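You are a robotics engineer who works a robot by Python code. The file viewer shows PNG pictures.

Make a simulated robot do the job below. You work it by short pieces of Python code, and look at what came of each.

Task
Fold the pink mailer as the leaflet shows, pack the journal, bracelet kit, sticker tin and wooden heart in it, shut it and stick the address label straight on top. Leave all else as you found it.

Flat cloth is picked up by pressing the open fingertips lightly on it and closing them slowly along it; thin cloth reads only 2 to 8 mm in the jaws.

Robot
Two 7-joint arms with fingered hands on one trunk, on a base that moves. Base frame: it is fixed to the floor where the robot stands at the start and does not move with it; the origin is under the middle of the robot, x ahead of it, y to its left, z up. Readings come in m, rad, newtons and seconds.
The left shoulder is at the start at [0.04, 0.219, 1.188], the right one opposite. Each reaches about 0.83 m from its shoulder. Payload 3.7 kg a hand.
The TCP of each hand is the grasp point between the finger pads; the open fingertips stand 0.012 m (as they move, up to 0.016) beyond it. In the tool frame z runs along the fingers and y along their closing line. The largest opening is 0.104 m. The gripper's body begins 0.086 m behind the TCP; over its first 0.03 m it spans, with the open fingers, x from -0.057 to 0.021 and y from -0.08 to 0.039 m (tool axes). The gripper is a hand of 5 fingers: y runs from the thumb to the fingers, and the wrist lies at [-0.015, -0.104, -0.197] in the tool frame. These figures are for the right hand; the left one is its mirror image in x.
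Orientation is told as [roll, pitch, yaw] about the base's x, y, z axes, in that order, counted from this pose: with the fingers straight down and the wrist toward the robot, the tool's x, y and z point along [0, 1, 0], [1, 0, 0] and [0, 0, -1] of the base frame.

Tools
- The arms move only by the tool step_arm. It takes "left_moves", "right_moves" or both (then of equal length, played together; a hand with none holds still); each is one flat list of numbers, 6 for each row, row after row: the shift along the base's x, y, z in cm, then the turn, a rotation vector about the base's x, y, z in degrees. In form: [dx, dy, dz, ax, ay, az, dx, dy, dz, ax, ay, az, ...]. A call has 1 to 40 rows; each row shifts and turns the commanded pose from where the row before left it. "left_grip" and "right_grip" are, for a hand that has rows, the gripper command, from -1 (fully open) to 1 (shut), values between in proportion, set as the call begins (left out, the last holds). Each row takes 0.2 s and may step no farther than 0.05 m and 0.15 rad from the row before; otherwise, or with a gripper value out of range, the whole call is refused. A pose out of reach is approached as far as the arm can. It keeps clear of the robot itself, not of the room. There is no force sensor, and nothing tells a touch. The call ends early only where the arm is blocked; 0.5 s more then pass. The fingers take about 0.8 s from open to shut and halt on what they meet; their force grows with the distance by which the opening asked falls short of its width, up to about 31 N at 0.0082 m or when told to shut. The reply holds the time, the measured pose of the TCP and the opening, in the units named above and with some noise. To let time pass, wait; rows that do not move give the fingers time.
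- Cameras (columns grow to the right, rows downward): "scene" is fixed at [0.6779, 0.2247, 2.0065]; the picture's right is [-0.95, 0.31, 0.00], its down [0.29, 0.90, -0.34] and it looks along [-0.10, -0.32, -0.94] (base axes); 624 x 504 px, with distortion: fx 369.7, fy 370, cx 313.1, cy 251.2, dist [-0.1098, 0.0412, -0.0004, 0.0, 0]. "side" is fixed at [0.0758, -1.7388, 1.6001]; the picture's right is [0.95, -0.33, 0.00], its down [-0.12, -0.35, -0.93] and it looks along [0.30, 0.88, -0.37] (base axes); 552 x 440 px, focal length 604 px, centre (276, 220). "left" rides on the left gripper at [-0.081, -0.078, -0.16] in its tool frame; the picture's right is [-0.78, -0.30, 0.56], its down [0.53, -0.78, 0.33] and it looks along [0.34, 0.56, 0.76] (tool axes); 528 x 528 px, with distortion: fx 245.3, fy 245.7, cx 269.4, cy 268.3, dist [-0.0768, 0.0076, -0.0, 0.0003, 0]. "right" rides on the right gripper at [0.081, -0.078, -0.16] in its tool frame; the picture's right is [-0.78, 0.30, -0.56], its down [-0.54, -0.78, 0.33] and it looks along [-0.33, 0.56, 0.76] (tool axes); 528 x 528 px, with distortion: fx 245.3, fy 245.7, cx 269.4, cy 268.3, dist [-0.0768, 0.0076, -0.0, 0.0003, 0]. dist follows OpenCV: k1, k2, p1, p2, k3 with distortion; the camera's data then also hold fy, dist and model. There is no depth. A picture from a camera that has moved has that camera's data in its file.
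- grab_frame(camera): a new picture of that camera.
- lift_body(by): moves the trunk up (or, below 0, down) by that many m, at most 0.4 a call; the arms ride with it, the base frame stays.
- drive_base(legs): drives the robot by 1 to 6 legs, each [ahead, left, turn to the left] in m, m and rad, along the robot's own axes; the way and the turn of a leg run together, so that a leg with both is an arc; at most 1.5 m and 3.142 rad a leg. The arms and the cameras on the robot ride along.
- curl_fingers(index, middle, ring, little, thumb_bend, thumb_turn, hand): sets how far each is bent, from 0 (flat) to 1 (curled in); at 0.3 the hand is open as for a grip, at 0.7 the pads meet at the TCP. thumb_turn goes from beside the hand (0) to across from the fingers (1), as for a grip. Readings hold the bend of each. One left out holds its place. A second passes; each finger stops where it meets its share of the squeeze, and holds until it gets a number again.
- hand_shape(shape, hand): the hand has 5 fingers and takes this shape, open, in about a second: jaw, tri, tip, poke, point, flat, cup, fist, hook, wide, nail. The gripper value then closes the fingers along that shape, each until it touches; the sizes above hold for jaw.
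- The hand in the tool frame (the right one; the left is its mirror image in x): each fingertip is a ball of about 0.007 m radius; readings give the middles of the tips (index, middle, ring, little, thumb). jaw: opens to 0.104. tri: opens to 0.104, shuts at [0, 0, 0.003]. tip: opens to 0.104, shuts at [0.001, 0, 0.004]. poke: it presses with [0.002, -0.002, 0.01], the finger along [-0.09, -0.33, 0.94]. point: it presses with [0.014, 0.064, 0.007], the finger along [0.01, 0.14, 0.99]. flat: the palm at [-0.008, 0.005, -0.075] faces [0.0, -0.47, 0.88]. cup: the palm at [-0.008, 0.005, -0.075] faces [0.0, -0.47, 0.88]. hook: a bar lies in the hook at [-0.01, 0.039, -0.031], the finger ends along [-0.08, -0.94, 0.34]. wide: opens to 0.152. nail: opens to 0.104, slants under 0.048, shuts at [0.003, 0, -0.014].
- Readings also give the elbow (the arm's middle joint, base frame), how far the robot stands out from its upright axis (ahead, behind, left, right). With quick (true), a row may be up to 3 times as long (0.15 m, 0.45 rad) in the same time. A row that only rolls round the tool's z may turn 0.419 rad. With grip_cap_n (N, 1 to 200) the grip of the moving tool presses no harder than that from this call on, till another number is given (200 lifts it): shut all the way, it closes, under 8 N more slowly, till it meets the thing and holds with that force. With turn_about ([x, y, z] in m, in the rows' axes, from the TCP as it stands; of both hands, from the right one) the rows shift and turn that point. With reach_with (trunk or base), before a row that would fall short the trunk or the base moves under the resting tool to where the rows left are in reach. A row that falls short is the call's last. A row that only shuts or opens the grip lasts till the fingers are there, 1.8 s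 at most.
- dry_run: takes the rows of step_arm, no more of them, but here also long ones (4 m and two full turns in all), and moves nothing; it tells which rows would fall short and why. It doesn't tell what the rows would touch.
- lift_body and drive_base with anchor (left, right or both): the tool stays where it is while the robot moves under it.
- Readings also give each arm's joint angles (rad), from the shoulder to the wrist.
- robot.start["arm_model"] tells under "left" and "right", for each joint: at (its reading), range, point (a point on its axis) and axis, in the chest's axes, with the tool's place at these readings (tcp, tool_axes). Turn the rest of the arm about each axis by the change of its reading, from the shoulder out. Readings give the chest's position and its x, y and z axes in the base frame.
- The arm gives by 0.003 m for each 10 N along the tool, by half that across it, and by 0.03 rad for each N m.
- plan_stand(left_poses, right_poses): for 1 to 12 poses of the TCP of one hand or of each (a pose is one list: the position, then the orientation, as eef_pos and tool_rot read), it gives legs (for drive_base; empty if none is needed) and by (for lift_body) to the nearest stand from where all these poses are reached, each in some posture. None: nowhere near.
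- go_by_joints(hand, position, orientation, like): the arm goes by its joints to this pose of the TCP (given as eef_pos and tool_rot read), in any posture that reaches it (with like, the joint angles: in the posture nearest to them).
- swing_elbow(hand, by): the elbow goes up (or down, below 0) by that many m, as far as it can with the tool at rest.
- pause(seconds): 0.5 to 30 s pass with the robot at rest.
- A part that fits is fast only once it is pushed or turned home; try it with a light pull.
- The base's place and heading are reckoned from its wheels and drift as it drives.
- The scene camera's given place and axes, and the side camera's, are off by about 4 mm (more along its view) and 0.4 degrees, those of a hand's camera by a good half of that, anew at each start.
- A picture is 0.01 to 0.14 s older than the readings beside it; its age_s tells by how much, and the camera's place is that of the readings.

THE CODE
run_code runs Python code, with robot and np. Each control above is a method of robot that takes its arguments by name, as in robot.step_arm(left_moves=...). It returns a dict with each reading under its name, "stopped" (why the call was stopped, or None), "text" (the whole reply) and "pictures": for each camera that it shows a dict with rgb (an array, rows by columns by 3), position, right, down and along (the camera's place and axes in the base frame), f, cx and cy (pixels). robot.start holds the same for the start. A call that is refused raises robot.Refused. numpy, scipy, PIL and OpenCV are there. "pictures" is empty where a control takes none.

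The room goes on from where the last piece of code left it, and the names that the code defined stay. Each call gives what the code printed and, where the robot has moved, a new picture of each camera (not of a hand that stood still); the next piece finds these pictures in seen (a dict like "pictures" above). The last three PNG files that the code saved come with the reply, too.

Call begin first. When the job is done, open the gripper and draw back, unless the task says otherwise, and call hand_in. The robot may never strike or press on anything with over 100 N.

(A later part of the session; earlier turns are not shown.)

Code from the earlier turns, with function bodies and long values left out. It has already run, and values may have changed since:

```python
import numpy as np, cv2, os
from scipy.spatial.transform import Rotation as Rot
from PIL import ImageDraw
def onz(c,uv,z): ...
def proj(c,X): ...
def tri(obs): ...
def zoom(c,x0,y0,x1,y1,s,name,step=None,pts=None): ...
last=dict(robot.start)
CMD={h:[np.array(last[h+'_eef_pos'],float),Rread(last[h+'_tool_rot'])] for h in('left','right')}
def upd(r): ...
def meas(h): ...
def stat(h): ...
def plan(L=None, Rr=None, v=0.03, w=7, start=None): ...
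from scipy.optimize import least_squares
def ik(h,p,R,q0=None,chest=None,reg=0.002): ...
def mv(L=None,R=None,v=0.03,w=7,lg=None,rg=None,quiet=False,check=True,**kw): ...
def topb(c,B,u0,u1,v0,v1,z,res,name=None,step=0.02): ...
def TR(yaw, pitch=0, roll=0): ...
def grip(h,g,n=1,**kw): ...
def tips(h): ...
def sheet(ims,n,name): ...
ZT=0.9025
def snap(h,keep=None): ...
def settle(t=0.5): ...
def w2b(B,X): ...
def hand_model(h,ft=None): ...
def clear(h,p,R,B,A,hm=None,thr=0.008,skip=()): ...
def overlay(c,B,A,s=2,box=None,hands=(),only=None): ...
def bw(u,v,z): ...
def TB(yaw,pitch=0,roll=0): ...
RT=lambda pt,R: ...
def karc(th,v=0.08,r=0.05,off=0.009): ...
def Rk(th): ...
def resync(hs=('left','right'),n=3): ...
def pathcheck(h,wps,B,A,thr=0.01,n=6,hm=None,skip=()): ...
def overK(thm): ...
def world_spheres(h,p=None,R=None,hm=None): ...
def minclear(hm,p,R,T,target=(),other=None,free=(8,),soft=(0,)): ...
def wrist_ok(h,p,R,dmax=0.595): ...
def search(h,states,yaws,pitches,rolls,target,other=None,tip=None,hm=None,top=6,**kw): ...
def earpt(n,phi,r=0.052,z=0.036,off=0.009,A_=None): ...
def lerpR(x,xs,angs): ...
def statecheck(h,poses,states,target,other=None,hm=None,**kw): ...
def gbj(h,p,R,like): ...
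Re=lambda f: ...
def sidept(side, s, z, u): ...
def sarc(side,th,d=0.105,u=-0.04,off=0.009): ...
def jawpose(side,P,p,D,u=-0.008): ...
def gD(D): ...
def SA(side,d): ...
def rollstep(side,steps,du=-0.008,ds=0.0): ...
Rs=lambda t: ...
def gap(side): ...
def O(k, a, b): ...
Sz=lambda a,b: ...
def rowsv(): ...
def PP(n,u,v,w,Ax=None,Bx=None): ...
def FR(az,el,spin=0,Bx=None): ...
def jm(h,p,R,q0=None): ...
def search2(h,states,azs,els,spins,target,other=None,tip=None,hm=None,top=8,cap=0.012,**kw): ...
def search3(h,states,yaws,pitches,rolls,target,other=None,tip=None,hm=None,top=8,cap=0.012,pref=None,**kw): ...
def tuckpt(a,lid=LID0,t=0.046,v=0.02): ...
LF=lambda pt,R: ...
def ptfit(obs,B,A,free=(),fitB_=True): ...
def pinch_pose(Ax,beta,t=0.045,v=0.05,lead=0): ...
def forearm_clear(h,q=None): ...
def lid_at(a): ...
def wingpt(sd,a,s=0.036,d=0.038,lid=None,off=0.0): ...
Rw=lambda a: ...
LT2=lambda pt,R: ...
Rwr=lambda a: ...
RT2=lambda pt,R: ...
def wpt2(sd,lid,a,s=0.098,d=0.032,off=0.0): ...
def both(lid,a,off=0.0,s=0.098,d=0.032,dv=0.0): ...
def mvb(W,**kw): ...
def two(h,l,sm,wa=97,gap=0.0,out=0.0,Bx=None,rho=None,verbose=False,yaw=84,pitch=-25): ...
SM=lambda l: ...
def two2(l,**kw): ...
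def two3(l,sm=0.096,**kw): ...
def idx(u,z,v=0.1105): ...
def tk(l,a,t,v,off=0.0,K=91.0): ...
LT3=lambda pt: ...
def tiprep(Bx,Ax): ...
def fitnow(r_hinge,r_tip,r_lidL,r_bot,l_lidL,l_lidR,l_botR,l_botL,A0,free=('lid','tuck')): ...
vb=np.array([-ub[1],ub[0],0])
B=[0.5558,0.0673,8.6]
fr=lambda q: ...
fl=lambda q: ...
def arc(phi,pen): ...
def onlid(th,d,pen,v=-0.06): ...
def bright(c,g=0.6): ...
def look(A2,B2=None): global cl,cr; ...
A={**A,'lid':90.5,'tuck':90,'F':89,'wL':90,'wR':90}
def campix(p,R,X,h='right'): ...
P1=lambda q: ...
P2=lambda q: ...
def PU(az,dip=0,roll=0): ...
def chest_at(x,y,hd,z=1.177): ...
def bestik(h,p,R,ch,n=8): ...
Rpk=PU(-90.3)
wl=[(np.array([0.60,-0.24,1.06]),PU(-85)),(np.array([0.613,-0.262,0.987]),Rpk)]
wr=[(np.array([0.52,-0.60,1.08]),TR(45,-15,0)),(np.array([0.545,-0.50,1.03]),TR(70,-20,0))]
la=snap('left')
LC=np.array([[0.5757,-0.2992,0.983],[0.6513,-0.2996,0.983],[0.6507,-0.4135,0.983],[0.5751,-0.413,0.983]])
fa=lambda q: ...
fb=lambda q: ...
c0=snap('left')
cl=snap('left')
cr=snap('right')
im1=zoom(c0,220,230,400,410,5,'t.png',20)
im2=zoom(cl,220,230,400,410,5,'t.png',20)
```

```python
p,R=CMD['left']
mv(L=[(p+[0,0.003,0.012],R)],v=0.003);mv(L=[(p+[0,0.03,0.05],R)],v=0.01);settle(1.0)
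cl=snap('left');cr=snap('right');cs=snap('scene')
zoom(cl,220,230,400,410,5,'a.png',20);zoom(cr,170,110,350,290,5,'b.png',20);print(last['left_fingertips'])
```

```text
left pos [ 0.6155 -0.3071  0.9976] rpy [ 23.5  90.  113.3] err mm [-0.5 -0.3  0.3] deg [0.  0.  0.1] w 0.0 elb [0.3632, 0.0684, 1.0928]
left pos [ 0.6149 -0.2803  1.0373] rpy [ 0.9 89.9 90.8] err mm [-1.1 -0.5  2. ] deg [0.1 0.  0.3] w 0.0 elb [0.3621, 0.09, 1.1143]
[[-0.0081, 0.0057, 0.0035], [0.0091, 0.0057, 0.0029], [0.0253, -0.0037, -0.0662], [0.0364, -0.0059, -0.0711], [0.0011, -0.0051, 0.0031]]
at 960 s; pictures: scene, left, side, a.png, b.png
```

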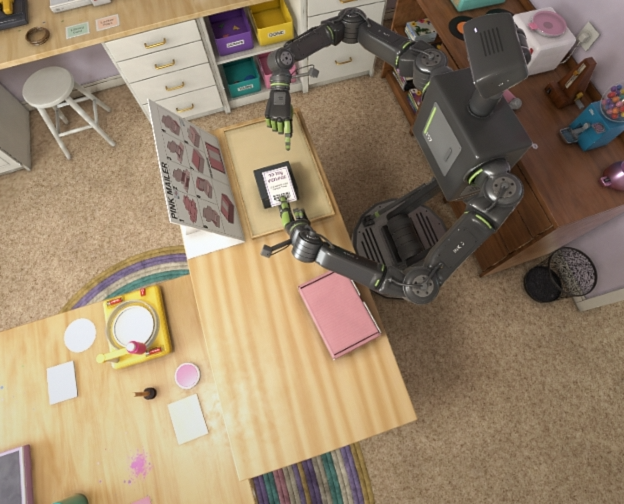

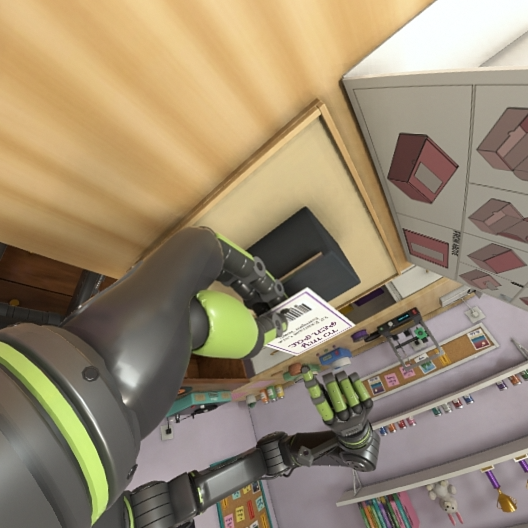

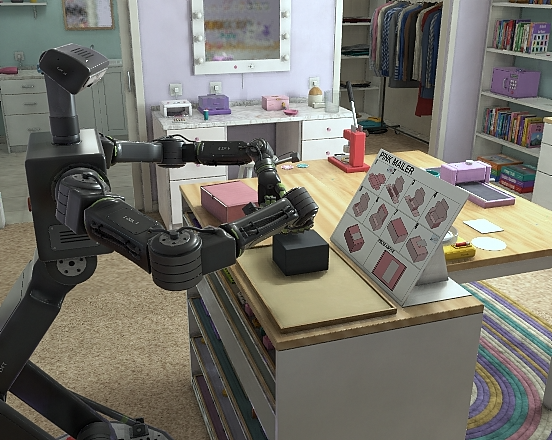

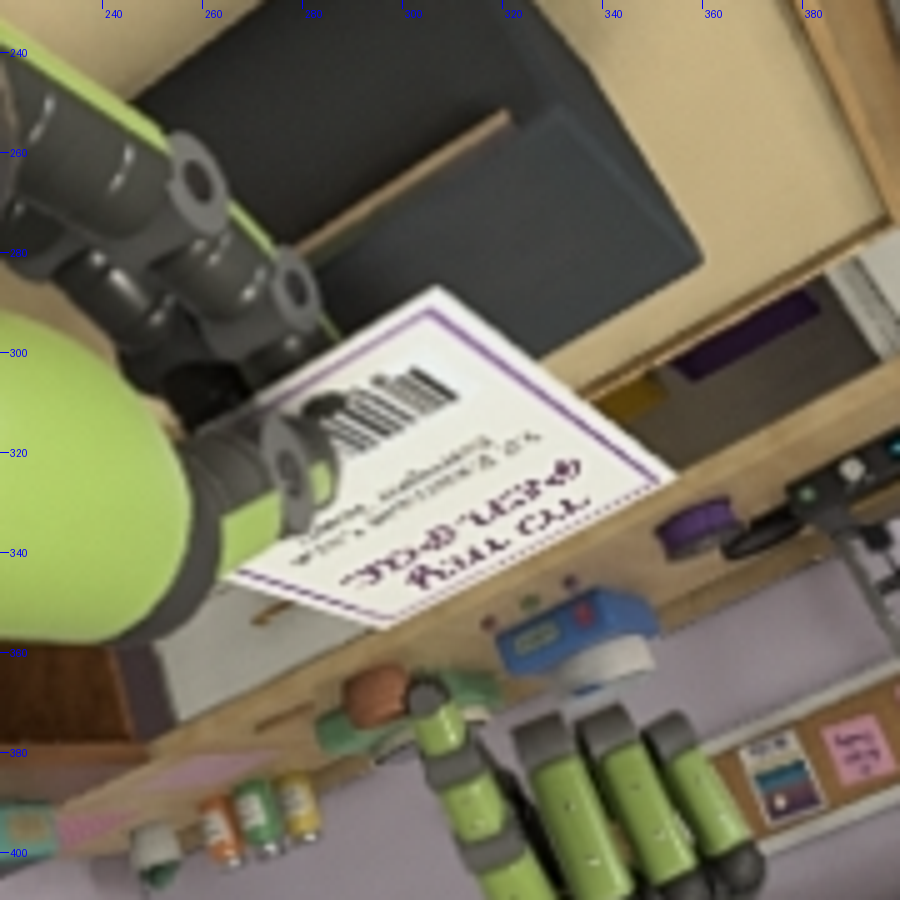

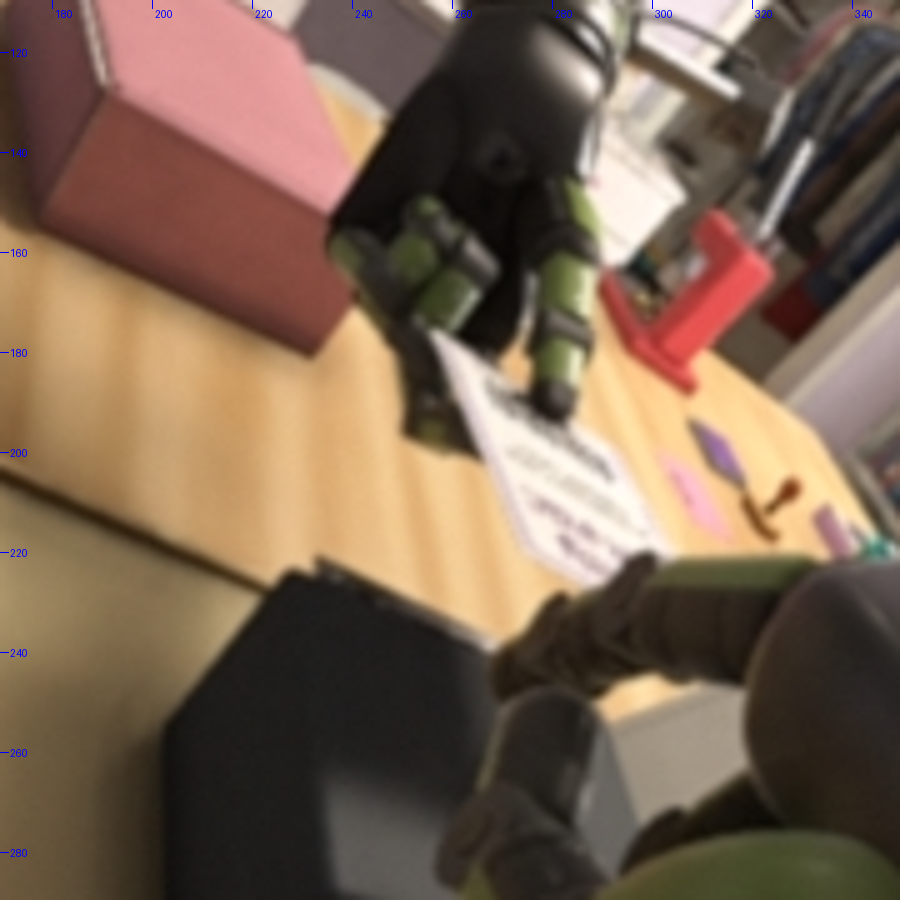

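```python
LW,LL=0.0762,0.1143
LCN={'bar_far':(-LW/2,0,0),'bar_near':(LW/2,0,0),'top_far':(-LW/2,0,LL),'top_near':(LW/2,0,LL)}
def labfit(obs,x0=None):
    p,R=meas('left')
    def pose(x): return x[:3]*0.01,Rot.from_rotvec(x[3:]*0.1).as_matrix()
    def f(x):
        t,M=pose(x);r=[proj(c,p+R@(t+M@np.array(LCN[k])))[0]-uv for c,k,uv in obs]
        r=[a*(1 if o[0]['cam']=='left' else .4) for a,o in zip(r,obs)]
        return np.r_[np.concatenate(r),(M.T@(np.array([0,0.0003,0.003])-t))[1]/0.0015]
    s=least_squares(f,np.array([0,0,-.8,1,0,0.]));t,M=pose(s.x)
    print('label in tool',t,np.degrees(s.x[3:]*.1).round(1),'res',f(s.x).round(1));return t,M
fb=lambda q:np.array([q[0]/5+219.5,q[1]/5+229.5]);fc=lambda q:np.array([q[0]/5+169.5,q[1]/5+109.5])
Lt,LM=labfit([(cl,'bar_far',fb((437,285))),(cl,'top_far',fb((680,478))),(cl,'top_near',fb((386,630))),(cr,'bar_near',fc((428,326))),(cr,'top_near',fc((527,556)))])
def laypose(delta,h=0.0,v=-0.019,u=0.0,yaw=0.0):
    Rl_=PU(B[2]+yaw,delta);far=bw(u+LL/2,v,0.069+h);o=far-Rl_[:,2]*LL
    R=Rl_@LM.T;return o-R@Lt,R
hmL=hand_model('left')
for d in (8,11,14,17,20):
    p,R=laypose(d);print(d,w2b(B,p).round(3),clear('left',p,R,B,A,hmL,0.012))
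pL,RL=laypose(15)
pR,RR_=RT(bw(0.045,-0.019,0.078),TB(65,0,0))
for bx in ((0.045,-0.27,0),(0.045,-0.2,0.0),(0.045,-0.2,0.2),(0.045,-0.2,0.4),(0.045,-0.27,0.3),(0.045,-0.12,0.3),(0.045,-0.12,0.5)):
  for z in (1.177,1.22):
    ch=chest_at(*bx,z);sl=[s for s in bestik('left',pL,RL,ch,10) if s[1][4]<0 and s[1][5]>0];q,e=ik('right',pR,RR_,[1.47,0.56,-1.46,1.17,1.88,-1.08,-0.73],ch)
    print(bx,z,sl[:1],'R',round(e,3),q.round(2))
```

```text
label in tool [ 0.0008  0.0017 -0.0086] [ 5.1  0.9 -0.4] res [-0.   0.1  0.  -0.1 -0.1 -0.   0.4  0.2  0.2 -0.2 -0.2]
8 [[-0.047 -0.018  0.085]] [('F', 'index', -0.5), ('F', 'middle', -6.8), ('F', 'ring', 11.8), ('lid', 'index', 1.7), ('lid', 'middle', -7.1), ('lid', 'itip', 3.8), ('lid', 'mtip', 3.8), ('tuck', 'index', 1.7), ('tuck', 'middle', -6.2)]
11 [[-0.046 -0.018  0.09 ]] [('F', 'index', 6.2), ('F', 'middle', -3.9), ('lid', 'index', 8.2), ('lid', 'middle', -1.4), ('lid', 'itip', 9.2), ('lid', 'mtip', 9.2), ('tuck', 'index', 8.2), ('tuck', 'middle', -1.4)]
14 [[-0.045 -0.018  0.095]] [('F', 'middle', 1.9), ('lid', 'middle', 4.8), ('tuck', 'middle', 4.8)]
17 [[-0.044 -0.018  0.101]] [('F', 'middle', 8.5), ('lid', 'middle', 11.2), ('tuck', 'middle', 11.2)]
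20 [[-0.042 -0.018  0.106]] []
(0.045, -0.27, 0) 1.177 [(0.22, [0.67, 1.03, -0.55, 2.29, -2.31, 1.72, 1.0], [0.21, 0.22, 1.05])] R 0.017 [ 1.56 -0.38 -1.57  0.54  1.82 -0.91 -0.45]
(0.045, -0.27, 0) 1.22 [(0.24, [0.51, 1.0, -0.53, 2.28, -2.44, 1.63, 0.98], [0.19, 0.21, 1.07])] R 0.018 [ 1.47 -0.38 -1.57  0.53  1.76 -0.85 -0.47]
(0.045, -0.2, 0.0) 1.177 [(0.2, [0.98, 0.9, -0.94, 2.31, -2.33, 1.79, 1.25], [0.27, 0.26, 1.07])] R 0.0 [ 1.55 -0.19 -1.54  0.74  1.78 -0.98 -0.42]
(0.045, -0.2, 0.0) 1.22 [(0.22, [0.85, 0.9, -0.96, 2.29, -2.46, 1.71, 1.25], [0.25, 0.26, 1.09])] R 0.0 [ 1.48 -0.2  -1.56  0.73  1.76 -0.93 -0.45]
(0.045, -0.2, 0.2) 1.177 [(0.27, [1.12, 0.66, -1.1, 2.14, -2.34, 1.74, 1.18], [0.24, 0.25, 1.07])] R 0.0 [ 1.56  0.16 -1.56  1.1   1.67 -0.94 -0.17]
(0.045, -0.2, 0.2) 1.22 [(0.34, [1.01, 0.66, -1.13, 2.12, -2.46, 1.66, 1.17], [0.23, 0.25, 1.09])] R 0.0 [ 1.49  0.15 -1.58  1.09  1.63 -0.87 -0.19]
(0.045, -0.2, 0.4) 1.177 [(0.36, [1.22, 0.43, -1.22, 1.96, -2.33, 1.64, 1.1], [0.21, 0.23, 1.08])] R 0.0 [ 1.55  0.48 -1.54  1.38  1.54 -0.94  0.01]
(0.045, -0.2, 0.4) 1.22 [(0.42, [1.12, 0.43, -1.25, 1.94, -2.44, 1.58, 1.09], [0.2, 0.23, 1.1])] R 0.0 [ 1.47  0.48 -1.55  1.37  1.48 -0.88  0.01]
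(0.045, -0.27, 0.3) 1.177 [(0.4, [1.11, 0.71, -1.05, 2.04, -2.3, 1.6, 0.96], [0.18, 0.21, 1.07])] R 0.0 [ 1.57  0.08 -1.58  0.96  1.66 -0.92 -0.13]
(0.045, -0.27, 0.3) 1.22 [(0.47, [1.01, 0.72, -1.08, 2.02, -2.39, 1.52, 0.96], [0.17, 0.2, 1.1])] R 0.0 [ 1.5   0.07 -1.6   0.95  1.62 -0.86 -0.15]
(0.045, -0.12, 0.3) 1.177 [(0.24, [1.25, 0.32, -1.28, 1.99, -2.36, 1.76, 1.32], [0.28, 0.27, 1.09])] R 0.0 [ 1.54  0.57 -1.53  1.47  1.6  -0.95 -0.1 ]
(0.045, -0.12, 0.3) 1.22 [(0.3, [1.14, 0.33, -1.31, 1.98, -2.48, 1.71, 1.3], [0.26, 0.27, 1.1])] R 0.0 [ 1.46  0.56 -1.54  1.46  1.55 -0.89 -0.11]
(0.045, -0.12, 0.5) 1.177 [(0.35, [1.3, 0.11, -1.35, 1.82, -2.35, 1.66, 1.22], [0.24, 0.25, 1.1])] R 0.0 [ 1.51  0.88 -1.48  1.68  1.52 -0.97  0.02]
(0.045, -0.12, 0.5) 1.22 [(0.4, [1.2, 0.12, -1.39, 1.81, -2.45, 1.61, 1.21], [0.23, 0.25, 1.11])] R 0.0 [ 1.42  0.87 -1.5   1.67  1.46 -0.89  0.02]
at 960 s; pictures: none, as the robot has not moved
```

```python
p,R=CMD['left'];pr,Rr=CMD['right']
mv(L=[(np.array([0.56,-0.24,1.11]),PU(-75,5))],R=[(np.array([0.54,-0.56,1.11]),TR(60,-5,0))],v=0.02,w=5)
r=upd(robot.drive_base(legs=[[0.015,0.008,0.33]]));print(r['stopped'],last['robot x, y, heading'])
resync();stat('left');stat('right')
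pL,RL=laypose(15,0.05)
p,R=CMD['left']
wl=[(np.array([0.52,0.0,1.10]),PU(-25,12)),(pL,RL)]
pathcheck('left',wl,B,A,0.03)
rows,_=plan(wl,None,0.02,5);d=robot.dry_run(left_moves=[float(x) for r in rows['left'] for x in r]);print(d['text'][-400:])
```

```text
left pos [ 0.5596 -0.2395  1.11  ] rpy [ -1.   85.4 103.9] err mm [-0.4  0.5  0. ] deg [-0.3 -0.2 -0.1] w 0.0 elb [0.3178, 0.1626, 1.1674]
right pos [ 0.5381 -0.5596  1.1098] rpy [-0.1 -5.  60.1] err mm [-1.9  0.4 -0.2] deg [ 0.  -0.1  0.1] w 0.096 elb [0.2301, -0.7731, 1.1994]
None [0.0581, -0.2605, 0.327]
left pos [ 0.5353 -0.0653  1.1109] rpy [ -0.8  85.3 122.8] err mm [0.  0.1 0. ] deg [-0.  -0.  -0.1] w 0.0 elb [0.1739, 0.2379, 1.1656]
right pos [ 0.6183 -0.3743  1.1091] rpy [-0.1 -5.1 79. ] err mm [0. 0. 0.] deg [-0. -0.  0.] w 0.096 elb [0.3982, -0.6759, 1.196]
left near: {}
every row is in reach
left fingertips at the last pose, as now bent (base frame): [[0.515, 0.051, 1.042], [0.516, 0.034, 1.042], [0.459, 0.007, 1.075], [0.458, -0.005, 1.078], [0.519, 0.042, 1.052]]
at 966 s; pictures: scene, right, left, side
```

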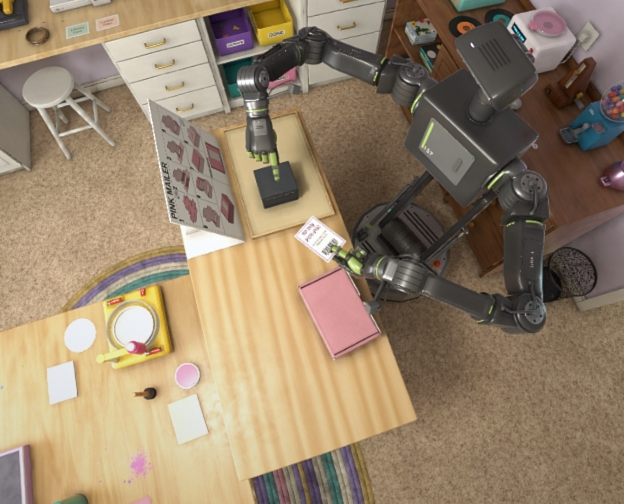

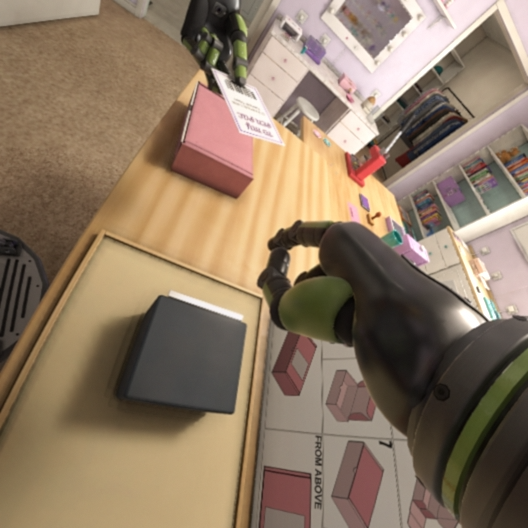

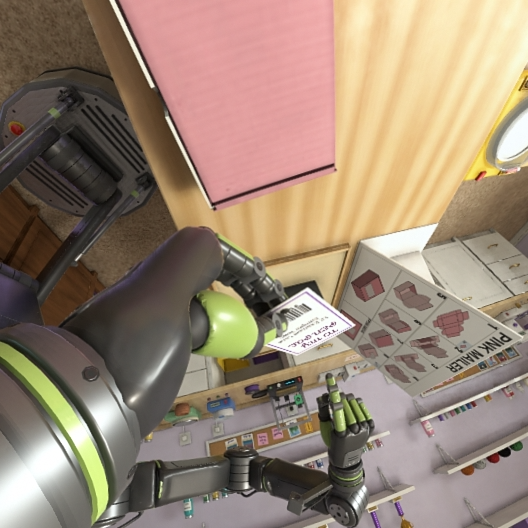

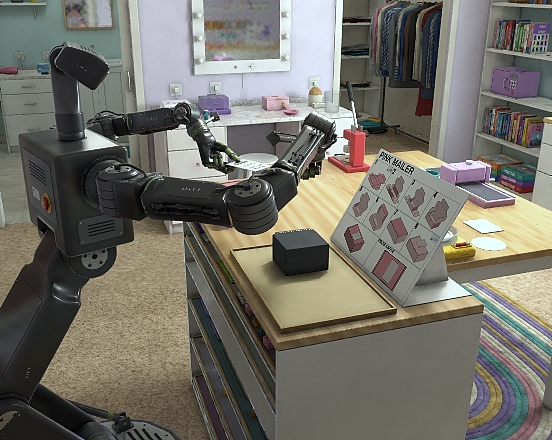

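```python
mv(L=wl,v=0.02,w=5);print(last['left_joint angles'])
Rpr=TB(80,0,0)
wr=[RT(bw(0.09,-0.22,0.17),Rpr),RT(bw(0.10,-0.07,0.13),Rpr)]
pathcheck('right',wr,B,A,0.03)
mv(R=wr,v=0.02);settle(0.8)
cl=snap('left');cr=snap('right');cs=snap('scene')
def labpts():
    p,R=meas('left');return np.array([p+R@(Lt+LM@np.array(LCN[k])) for k in ('bar_far','bar_near','top_near','top_far')])
def ov2(c,s,box,Bx=None):
    im=overlay(c,Bx or B,A,s,box,only=('lid','sL','sR','F'));d=ImageDraw.Draw(im)
    for P,col in ((labpts(),(0,255,0)),):
        uv=(proj(c,P)-[box[0]-.5,box[1]-.5])*s;d.line([tuple(x) for x in uv]+[tuple(uv[0])],fill=col)
    return im
sheet([ov2(cl,3.4,(200,130,480,410)),ov2(cr,3,(0,0,317,317))],2,'a.png')
```

```text
left pos [0.5141 0.0429 1.0479] rpy [  -2.4   70.1 -172.7] err mm [-0.3  0.2 -1.8] deg [ 0.2 -0.3  0.2] w 0.0 elb [0.1845, 0.23, 1.1915]
[1.627, 0.77, -1.511, 2.075, -2.025, 1.41, 1.168]
right near: {}
right pos [ 0.6782 -0.0511  1.0317] rpy [-0.1  0.3 88.4] err mm [ 0.6 -1.6 -0.8] deg [-0.3 -0.  -0.2] w 0.096 elb [0.466, -0.3452, 1.1954]
at 975 s; pictures: scene, right, left, side, a.png
```

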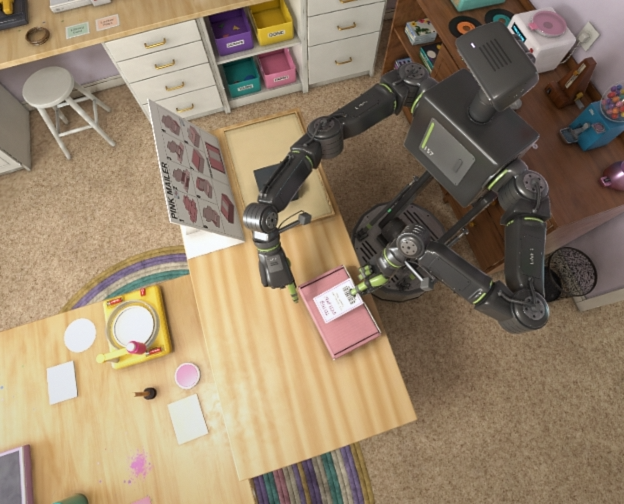

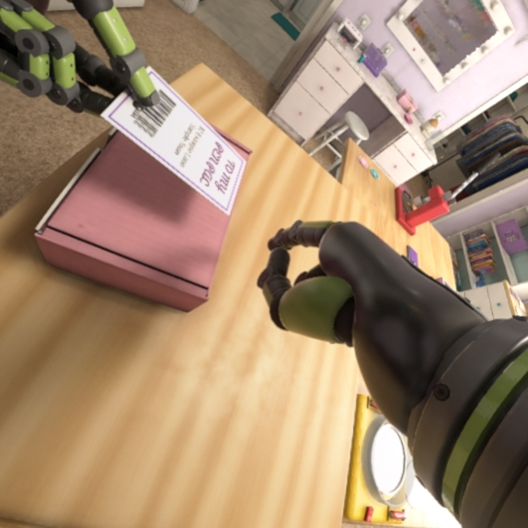

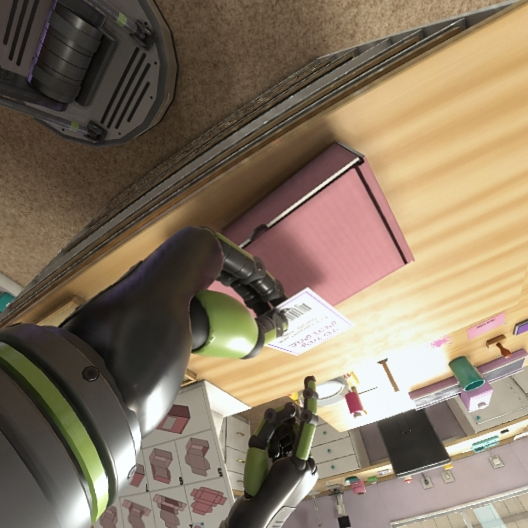

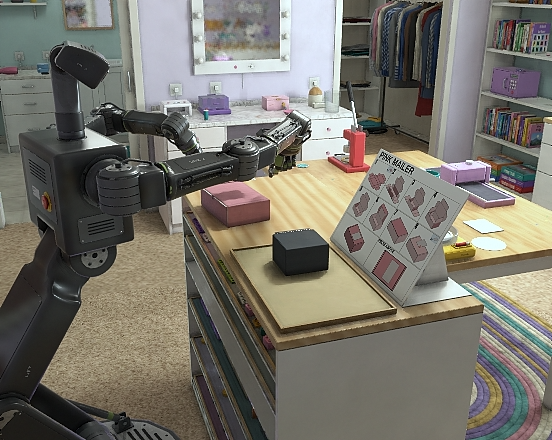

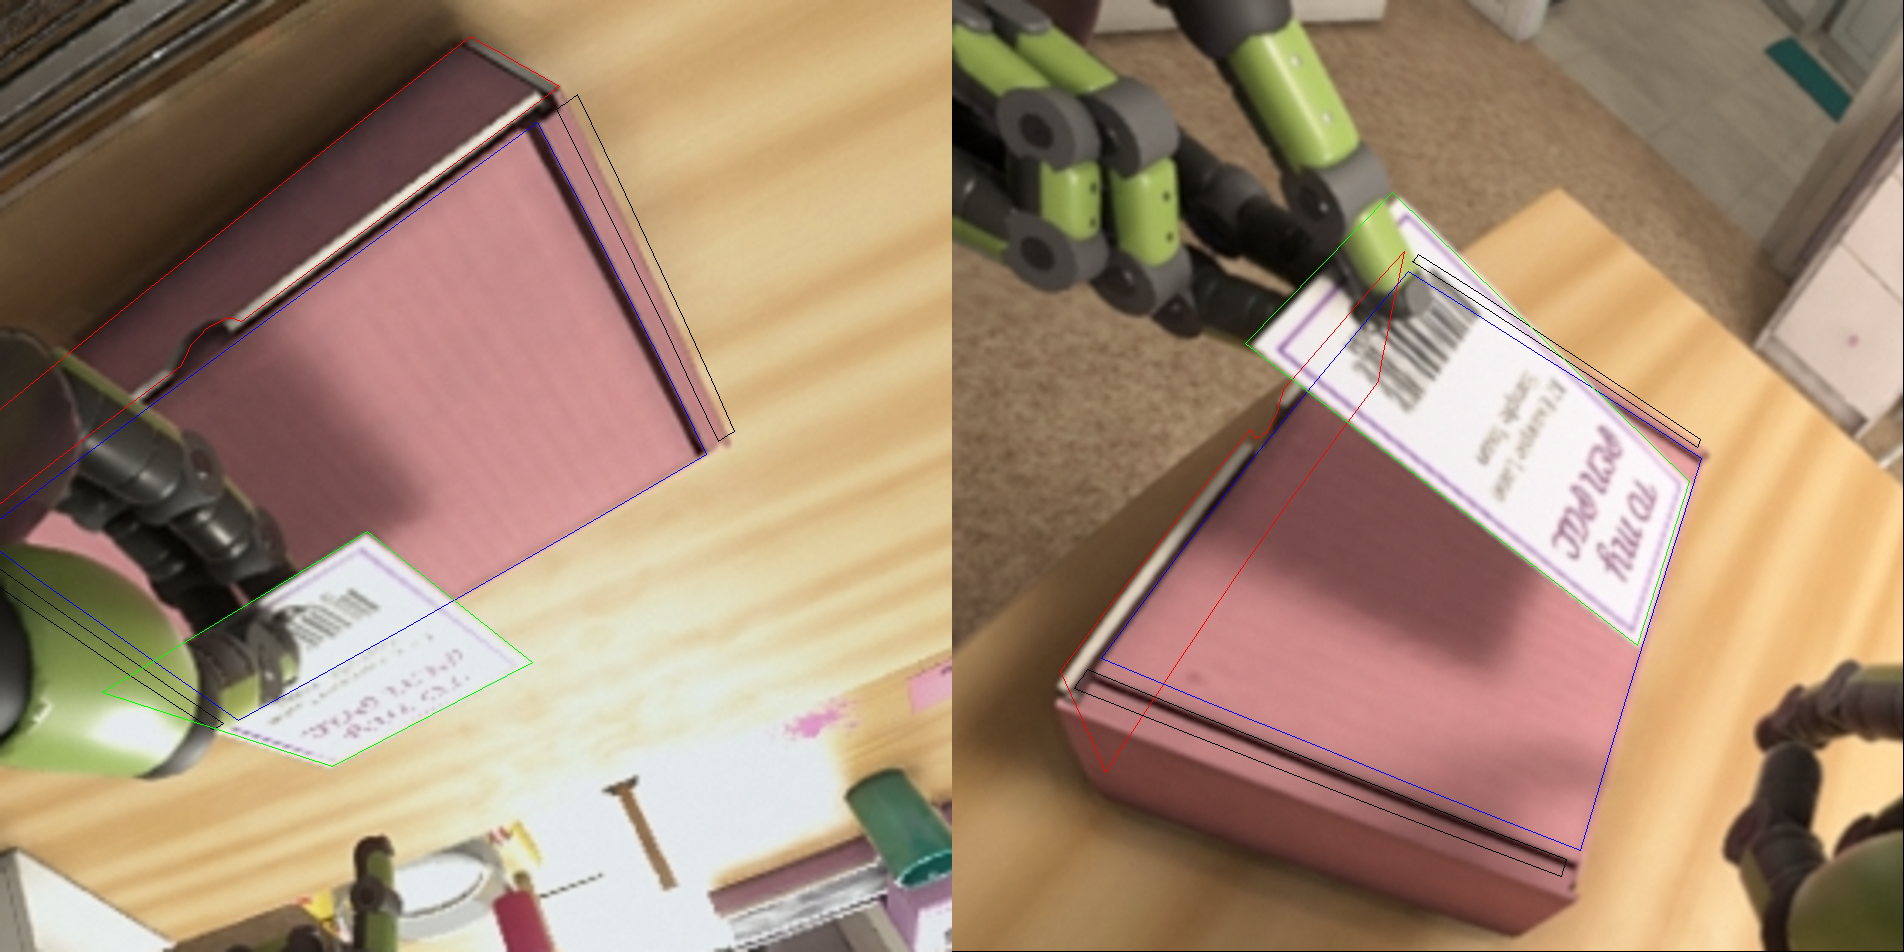

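```python
zl=ZT+0.0685
ims=[topb(c,B,-0.09,0.09,-0.135,0.135,zl,0.0003,None,0.02) for c in (cl,cr,cs)]
sheet(ims,2,'a.png')
```

```text
at 975 s; pictures: a.png
```

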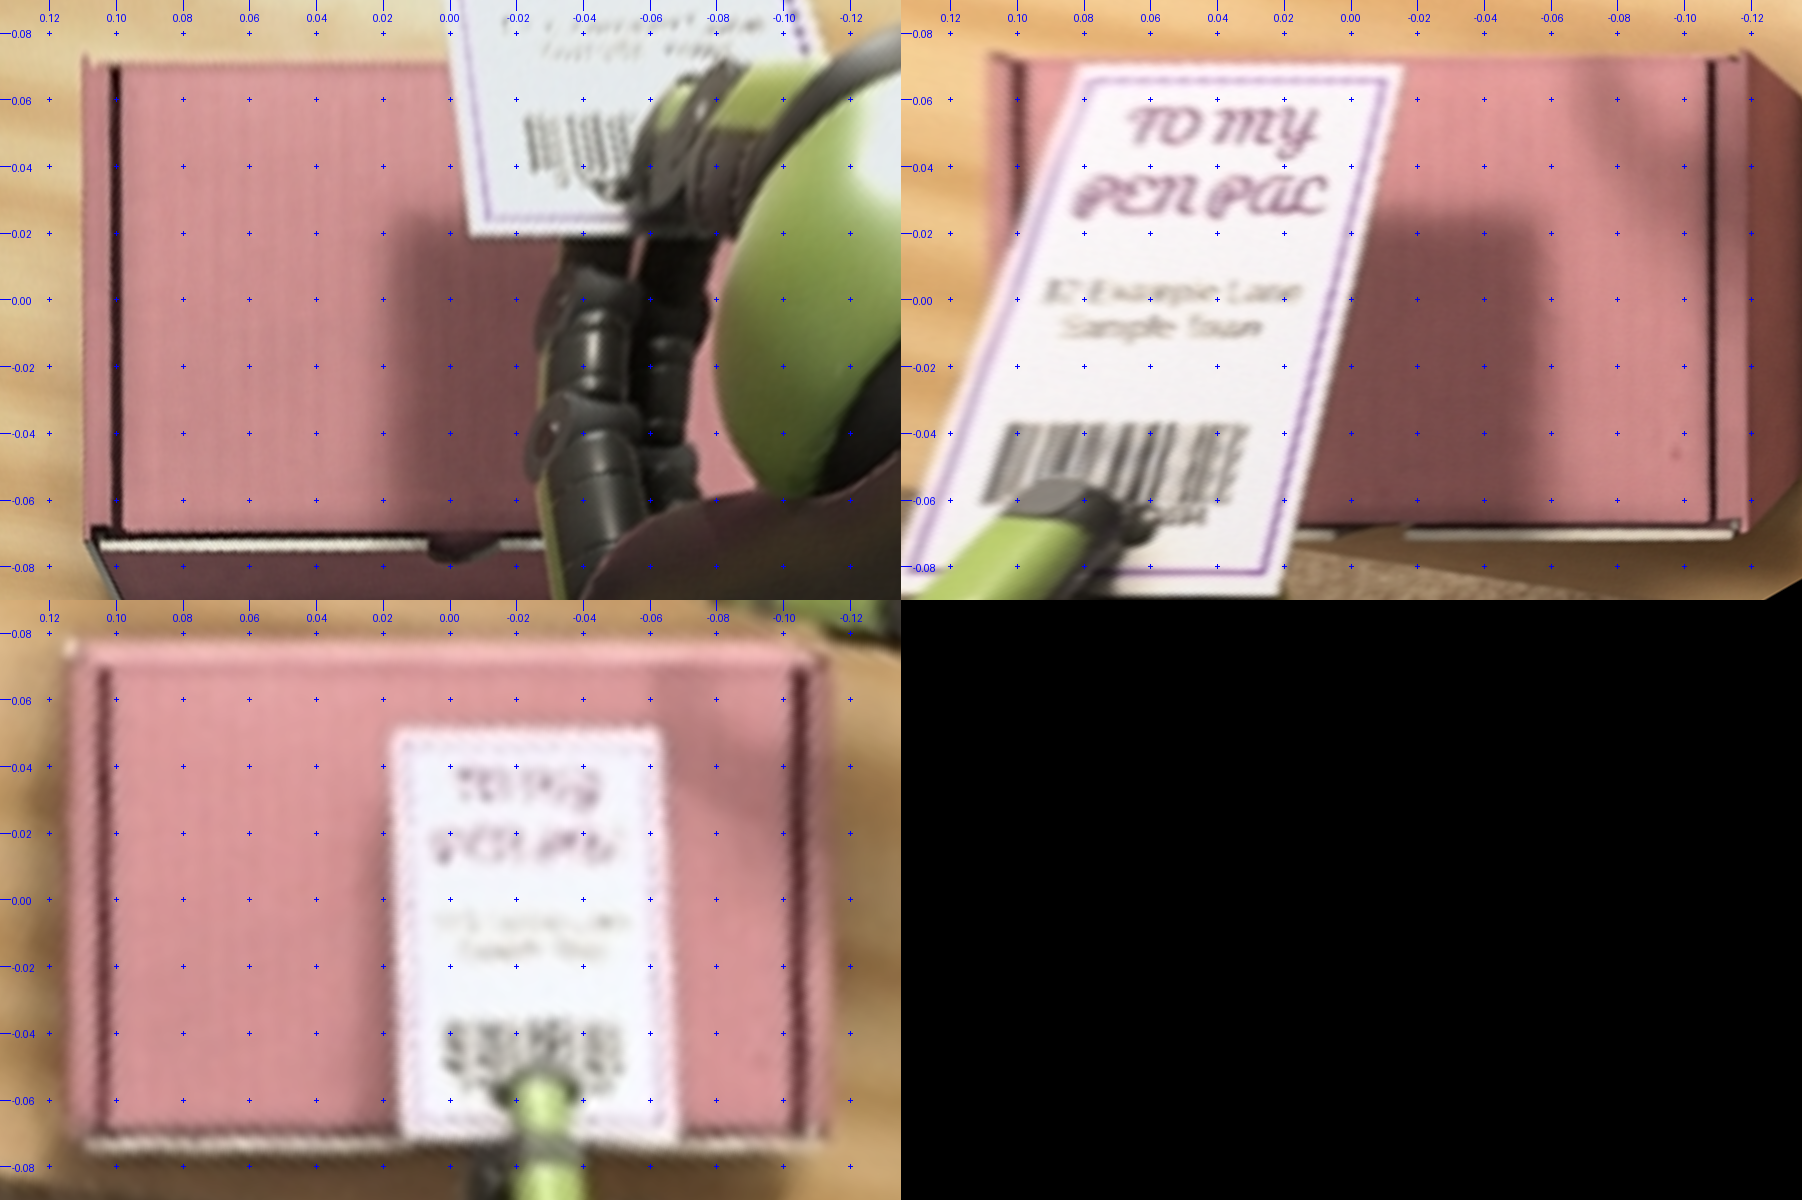

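```python
B=[B[0]-0.004*vb[0],B[1]-0.004*vb[1],8.75]
ub=np.array([np.cos(np.radians(B[2])),np.sin(np.radians(B[2])),0]);vb=np.array([-ub[1],ub[0],0])
pL,RL=laypose(14,0.008,v=-0.0193)
print(clear('left',pL,RL,B,A,thr=0.015))
Rpr=TB(80,0,0)
mv(L=[(pL,RL)],R=[RT(bw(0.095,-0.04,0.105),Rpr)],v=0.008,w=3);settle(0.8)
cl=snap('left');cr=snap('right');cs=snap('scene')
print(w2b(B,labpts()))
sheet([ov2(cl,3.4,(200,150,480,430)),ov2(cr,3,(0,0,317,317))],2,'a.png')
ims=[topb(c,B,-0.09,0.09,-0.135,0.135,zl,0.0003,None,0.02) for c in (cl,cr,cs)]
sheet(ims,2,'b.png')
```

```text
[('F', 'middle', 9.7), ('lid', 'middle', 12.6), ('tuck', 'middle', 12.6)]
left pos [0.5141 0.04   1.005 ] rpy [  -2.6   70.8 -173. ] err mm [-0.5  1.7 -0.9] deg [ 0.2  0.1 -0.1] w 0.0 elb [0.1889, 0.2323, 1.1714]
right pos [ 0.6696 -0.026   1.0071] rpy [ 0.1  0.3 88.4] err mm [ 0.6 -1.8 -0.4] deg [-0.3  0.1 -0.4] w 0.096 elb [0.4548, -0.3186, 1.1846]
[[-0.0541  0.0204  0.1039]
 [-0.0542 -0.0558  0.1036]
 [ 0.0566 -0.0559  0.0758]
 [ 0.0568  0.0203  0.076 ]]
at 978 s; pictures: scene, right, left, side, a.png, b.png
```

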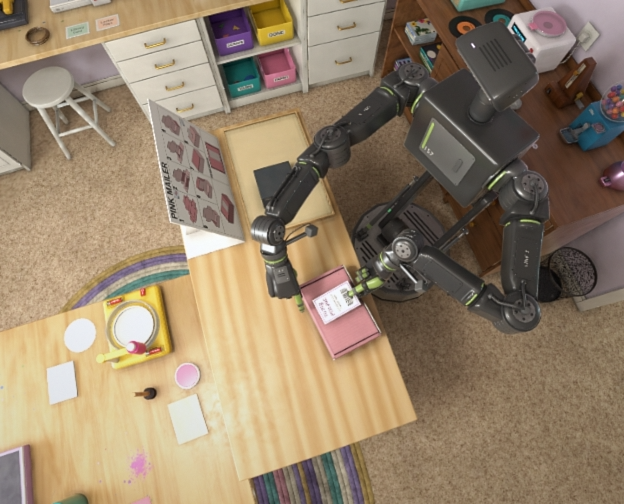

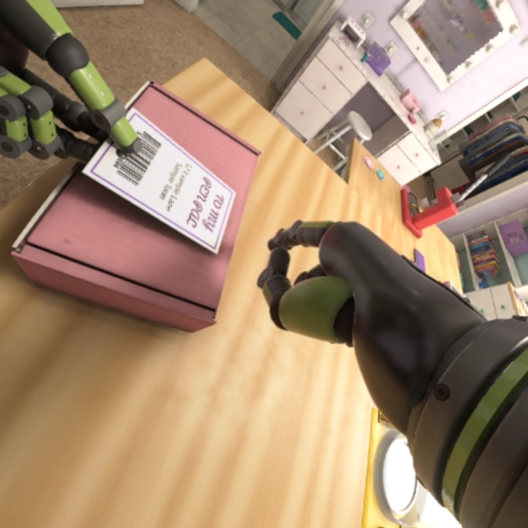

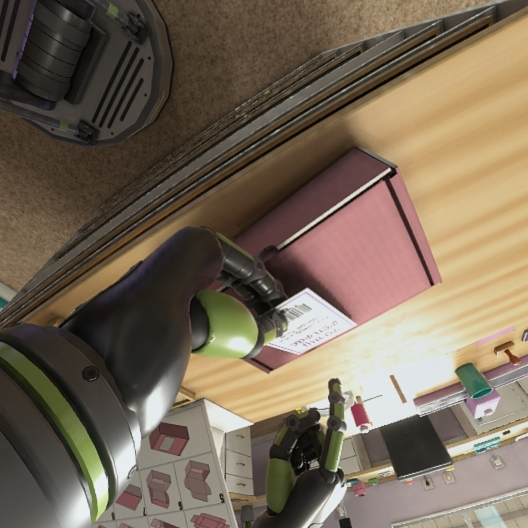

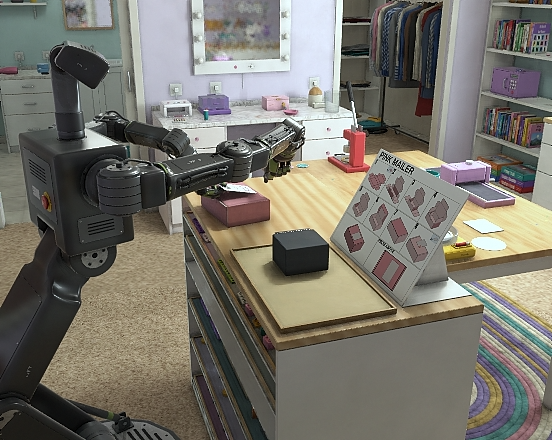

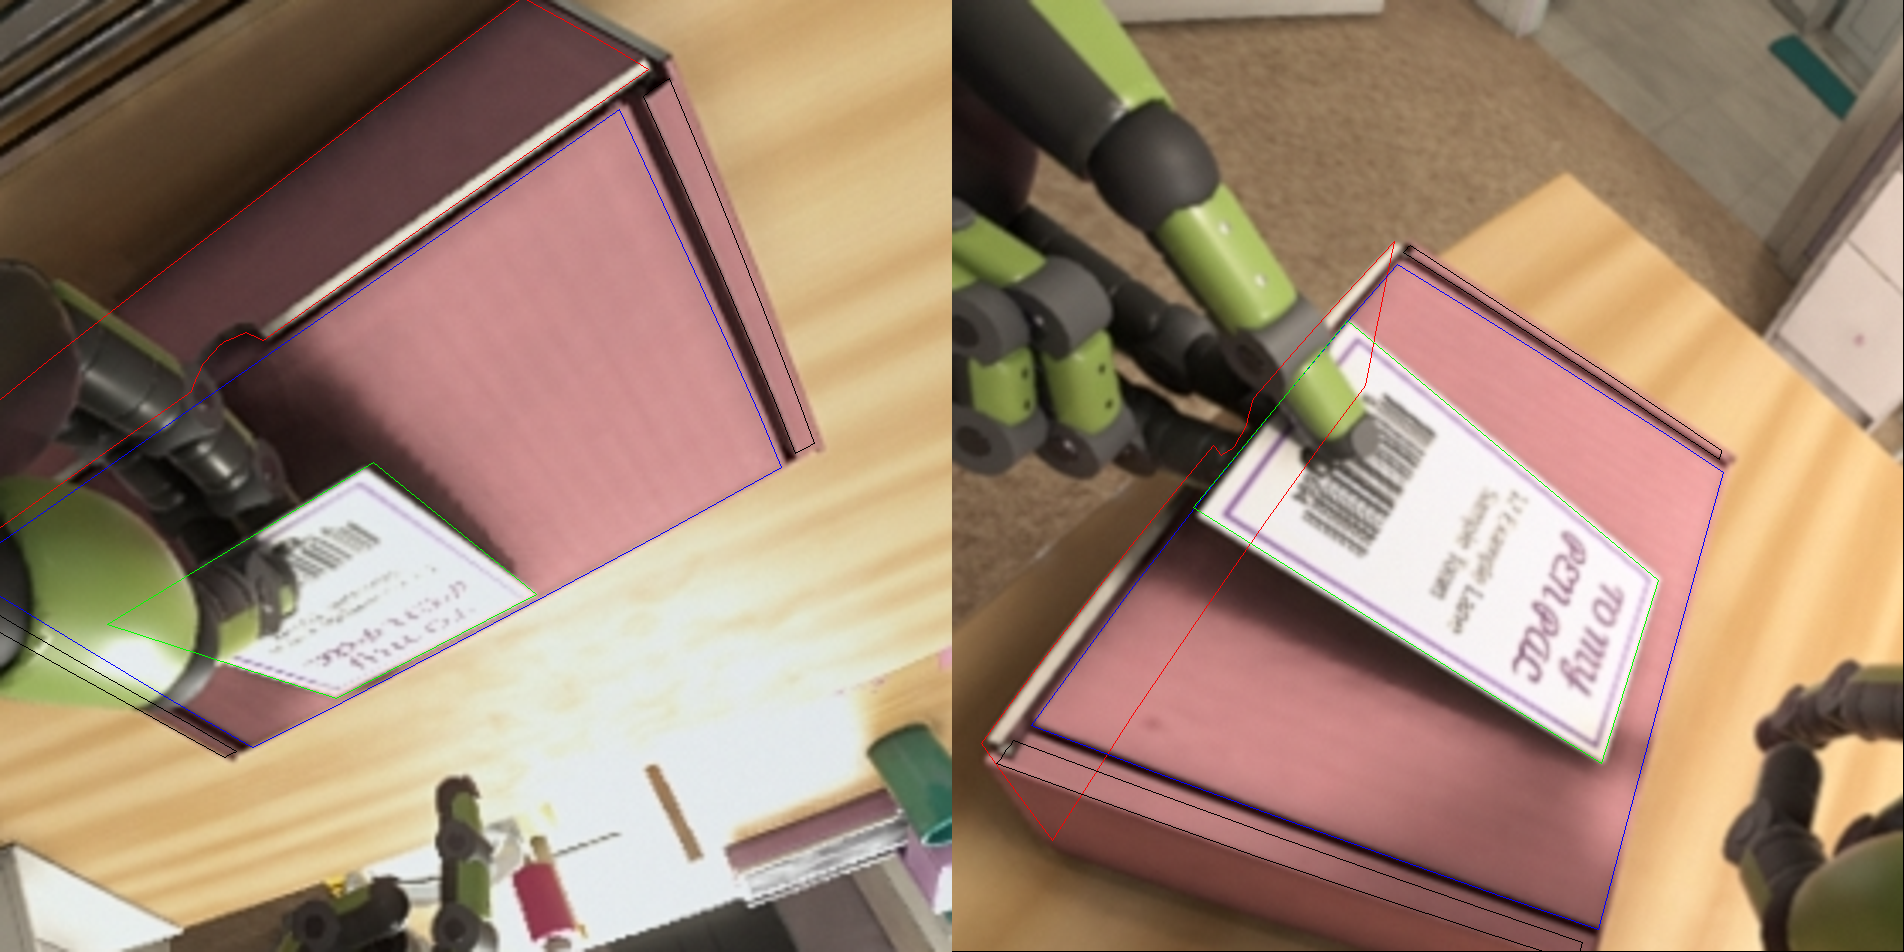

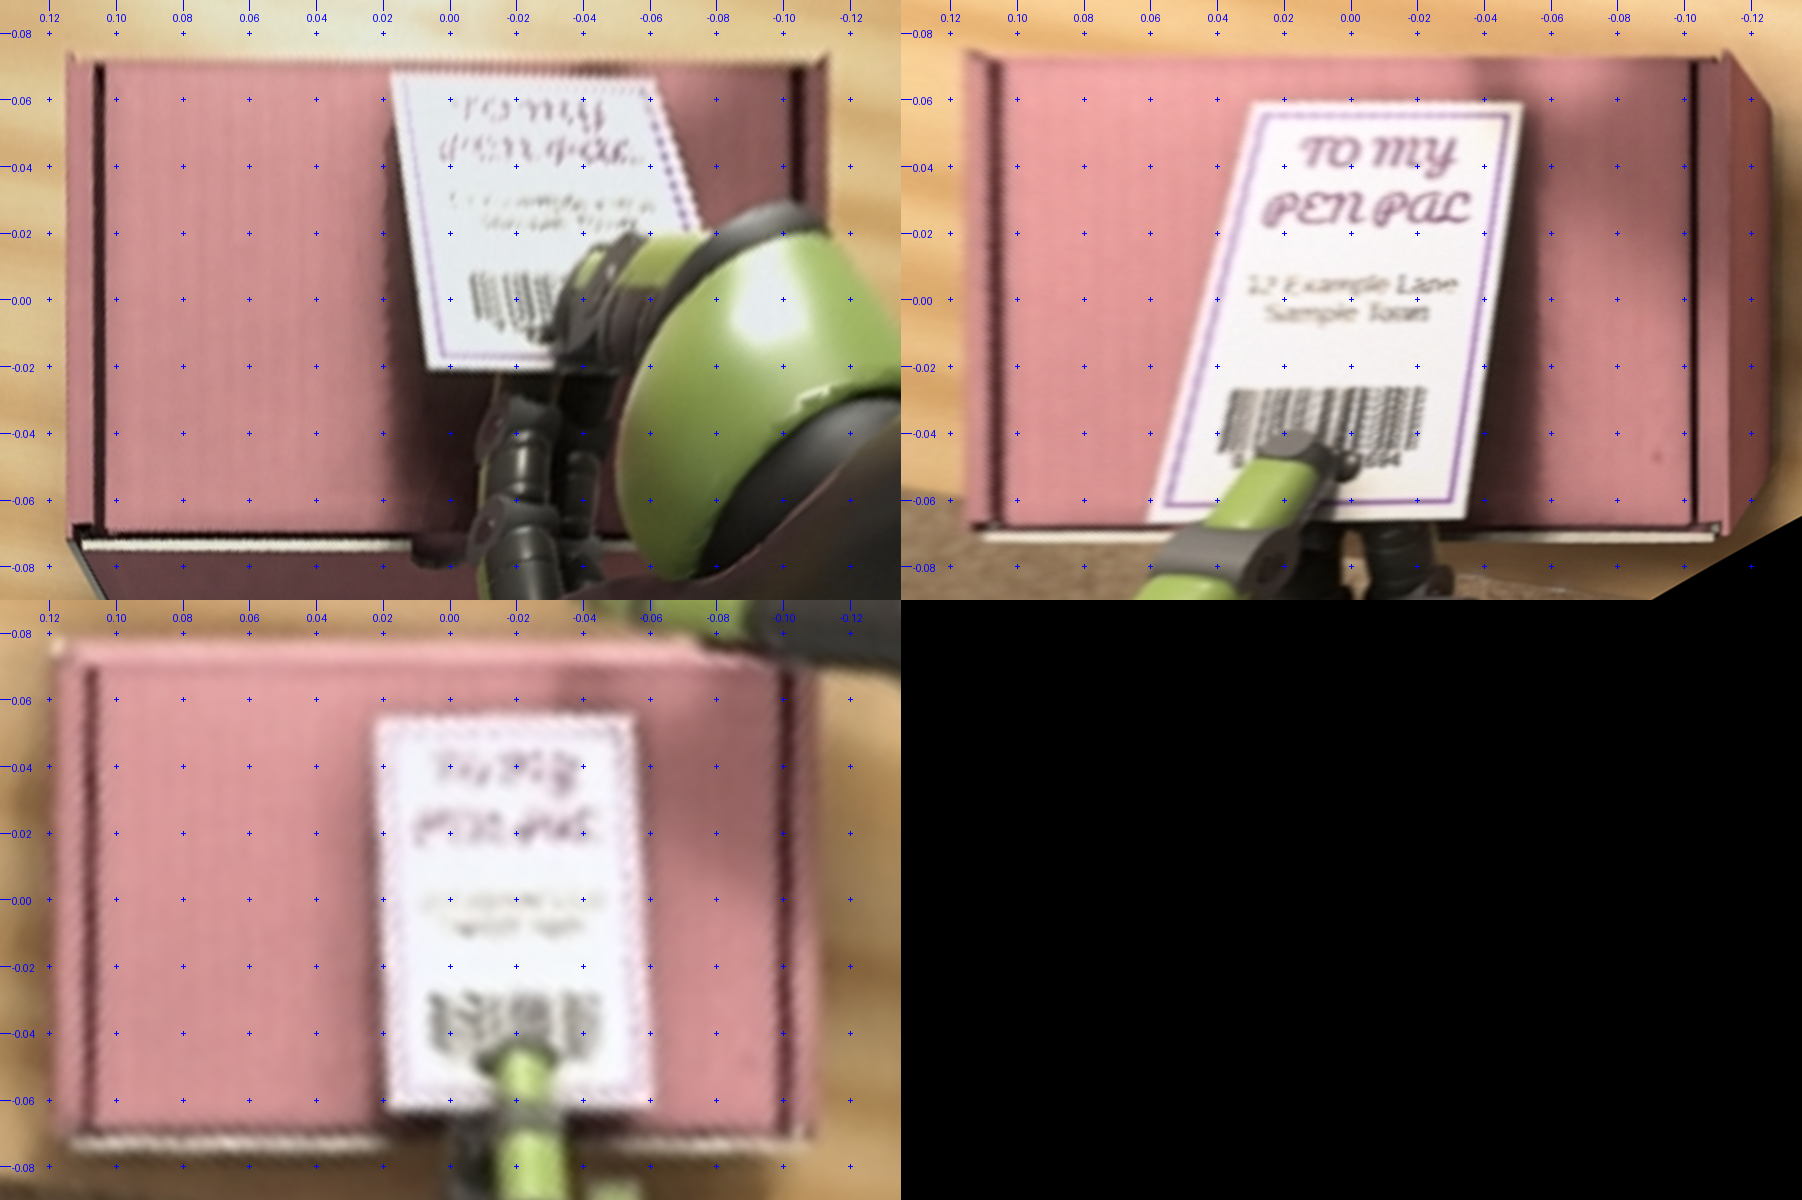

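```python
pL,RL=laypose(14,-0.0005,v=-0.0203,u=0.0006)
print(clear('left',pL,RL,B,A,thr=0.008))
mv(L=[(pL,RL)],v=0.002,w=3);settle(0.8)
cl=snap('left');cr=snap('right');cs=snap('scene')
print(w2b(B,labpts()))
sheet([ov2(cl,3.4,(200,150,480,430)),ov2(cr,3,(0,0,317,317))],2,'a.png')
ims=[topb(c,B,-0.09,0.09,-0.135,0.135,zl,0.0003,None,0.02) for c in (cl,cr)]
sheet(ims,2,'b.png')
```

```text
[('F', 'middle', 1.7), ('lid', 'middle', 4.4), ('tuck', 'middle', 4.4)]
left pos [0.5145 0.0368 0.9987] rpy [  -2.6   70.8 -172.9] err mm [-0.9 -0.6  1.3] deg [0.2 0.1 0.1] w 0.0 elb [0.1932, 0.2258, 1.1692]
[[-0.0541  0.0174  0.0974]
 [-0.0541 -0.0588  0.0973]
 [ 0.0567 -0.0589  0.0694]
 [ 0.0567  0.0173  0.0695]]
at 980 s; pictures: scene, left, side, a.png, b.png
```

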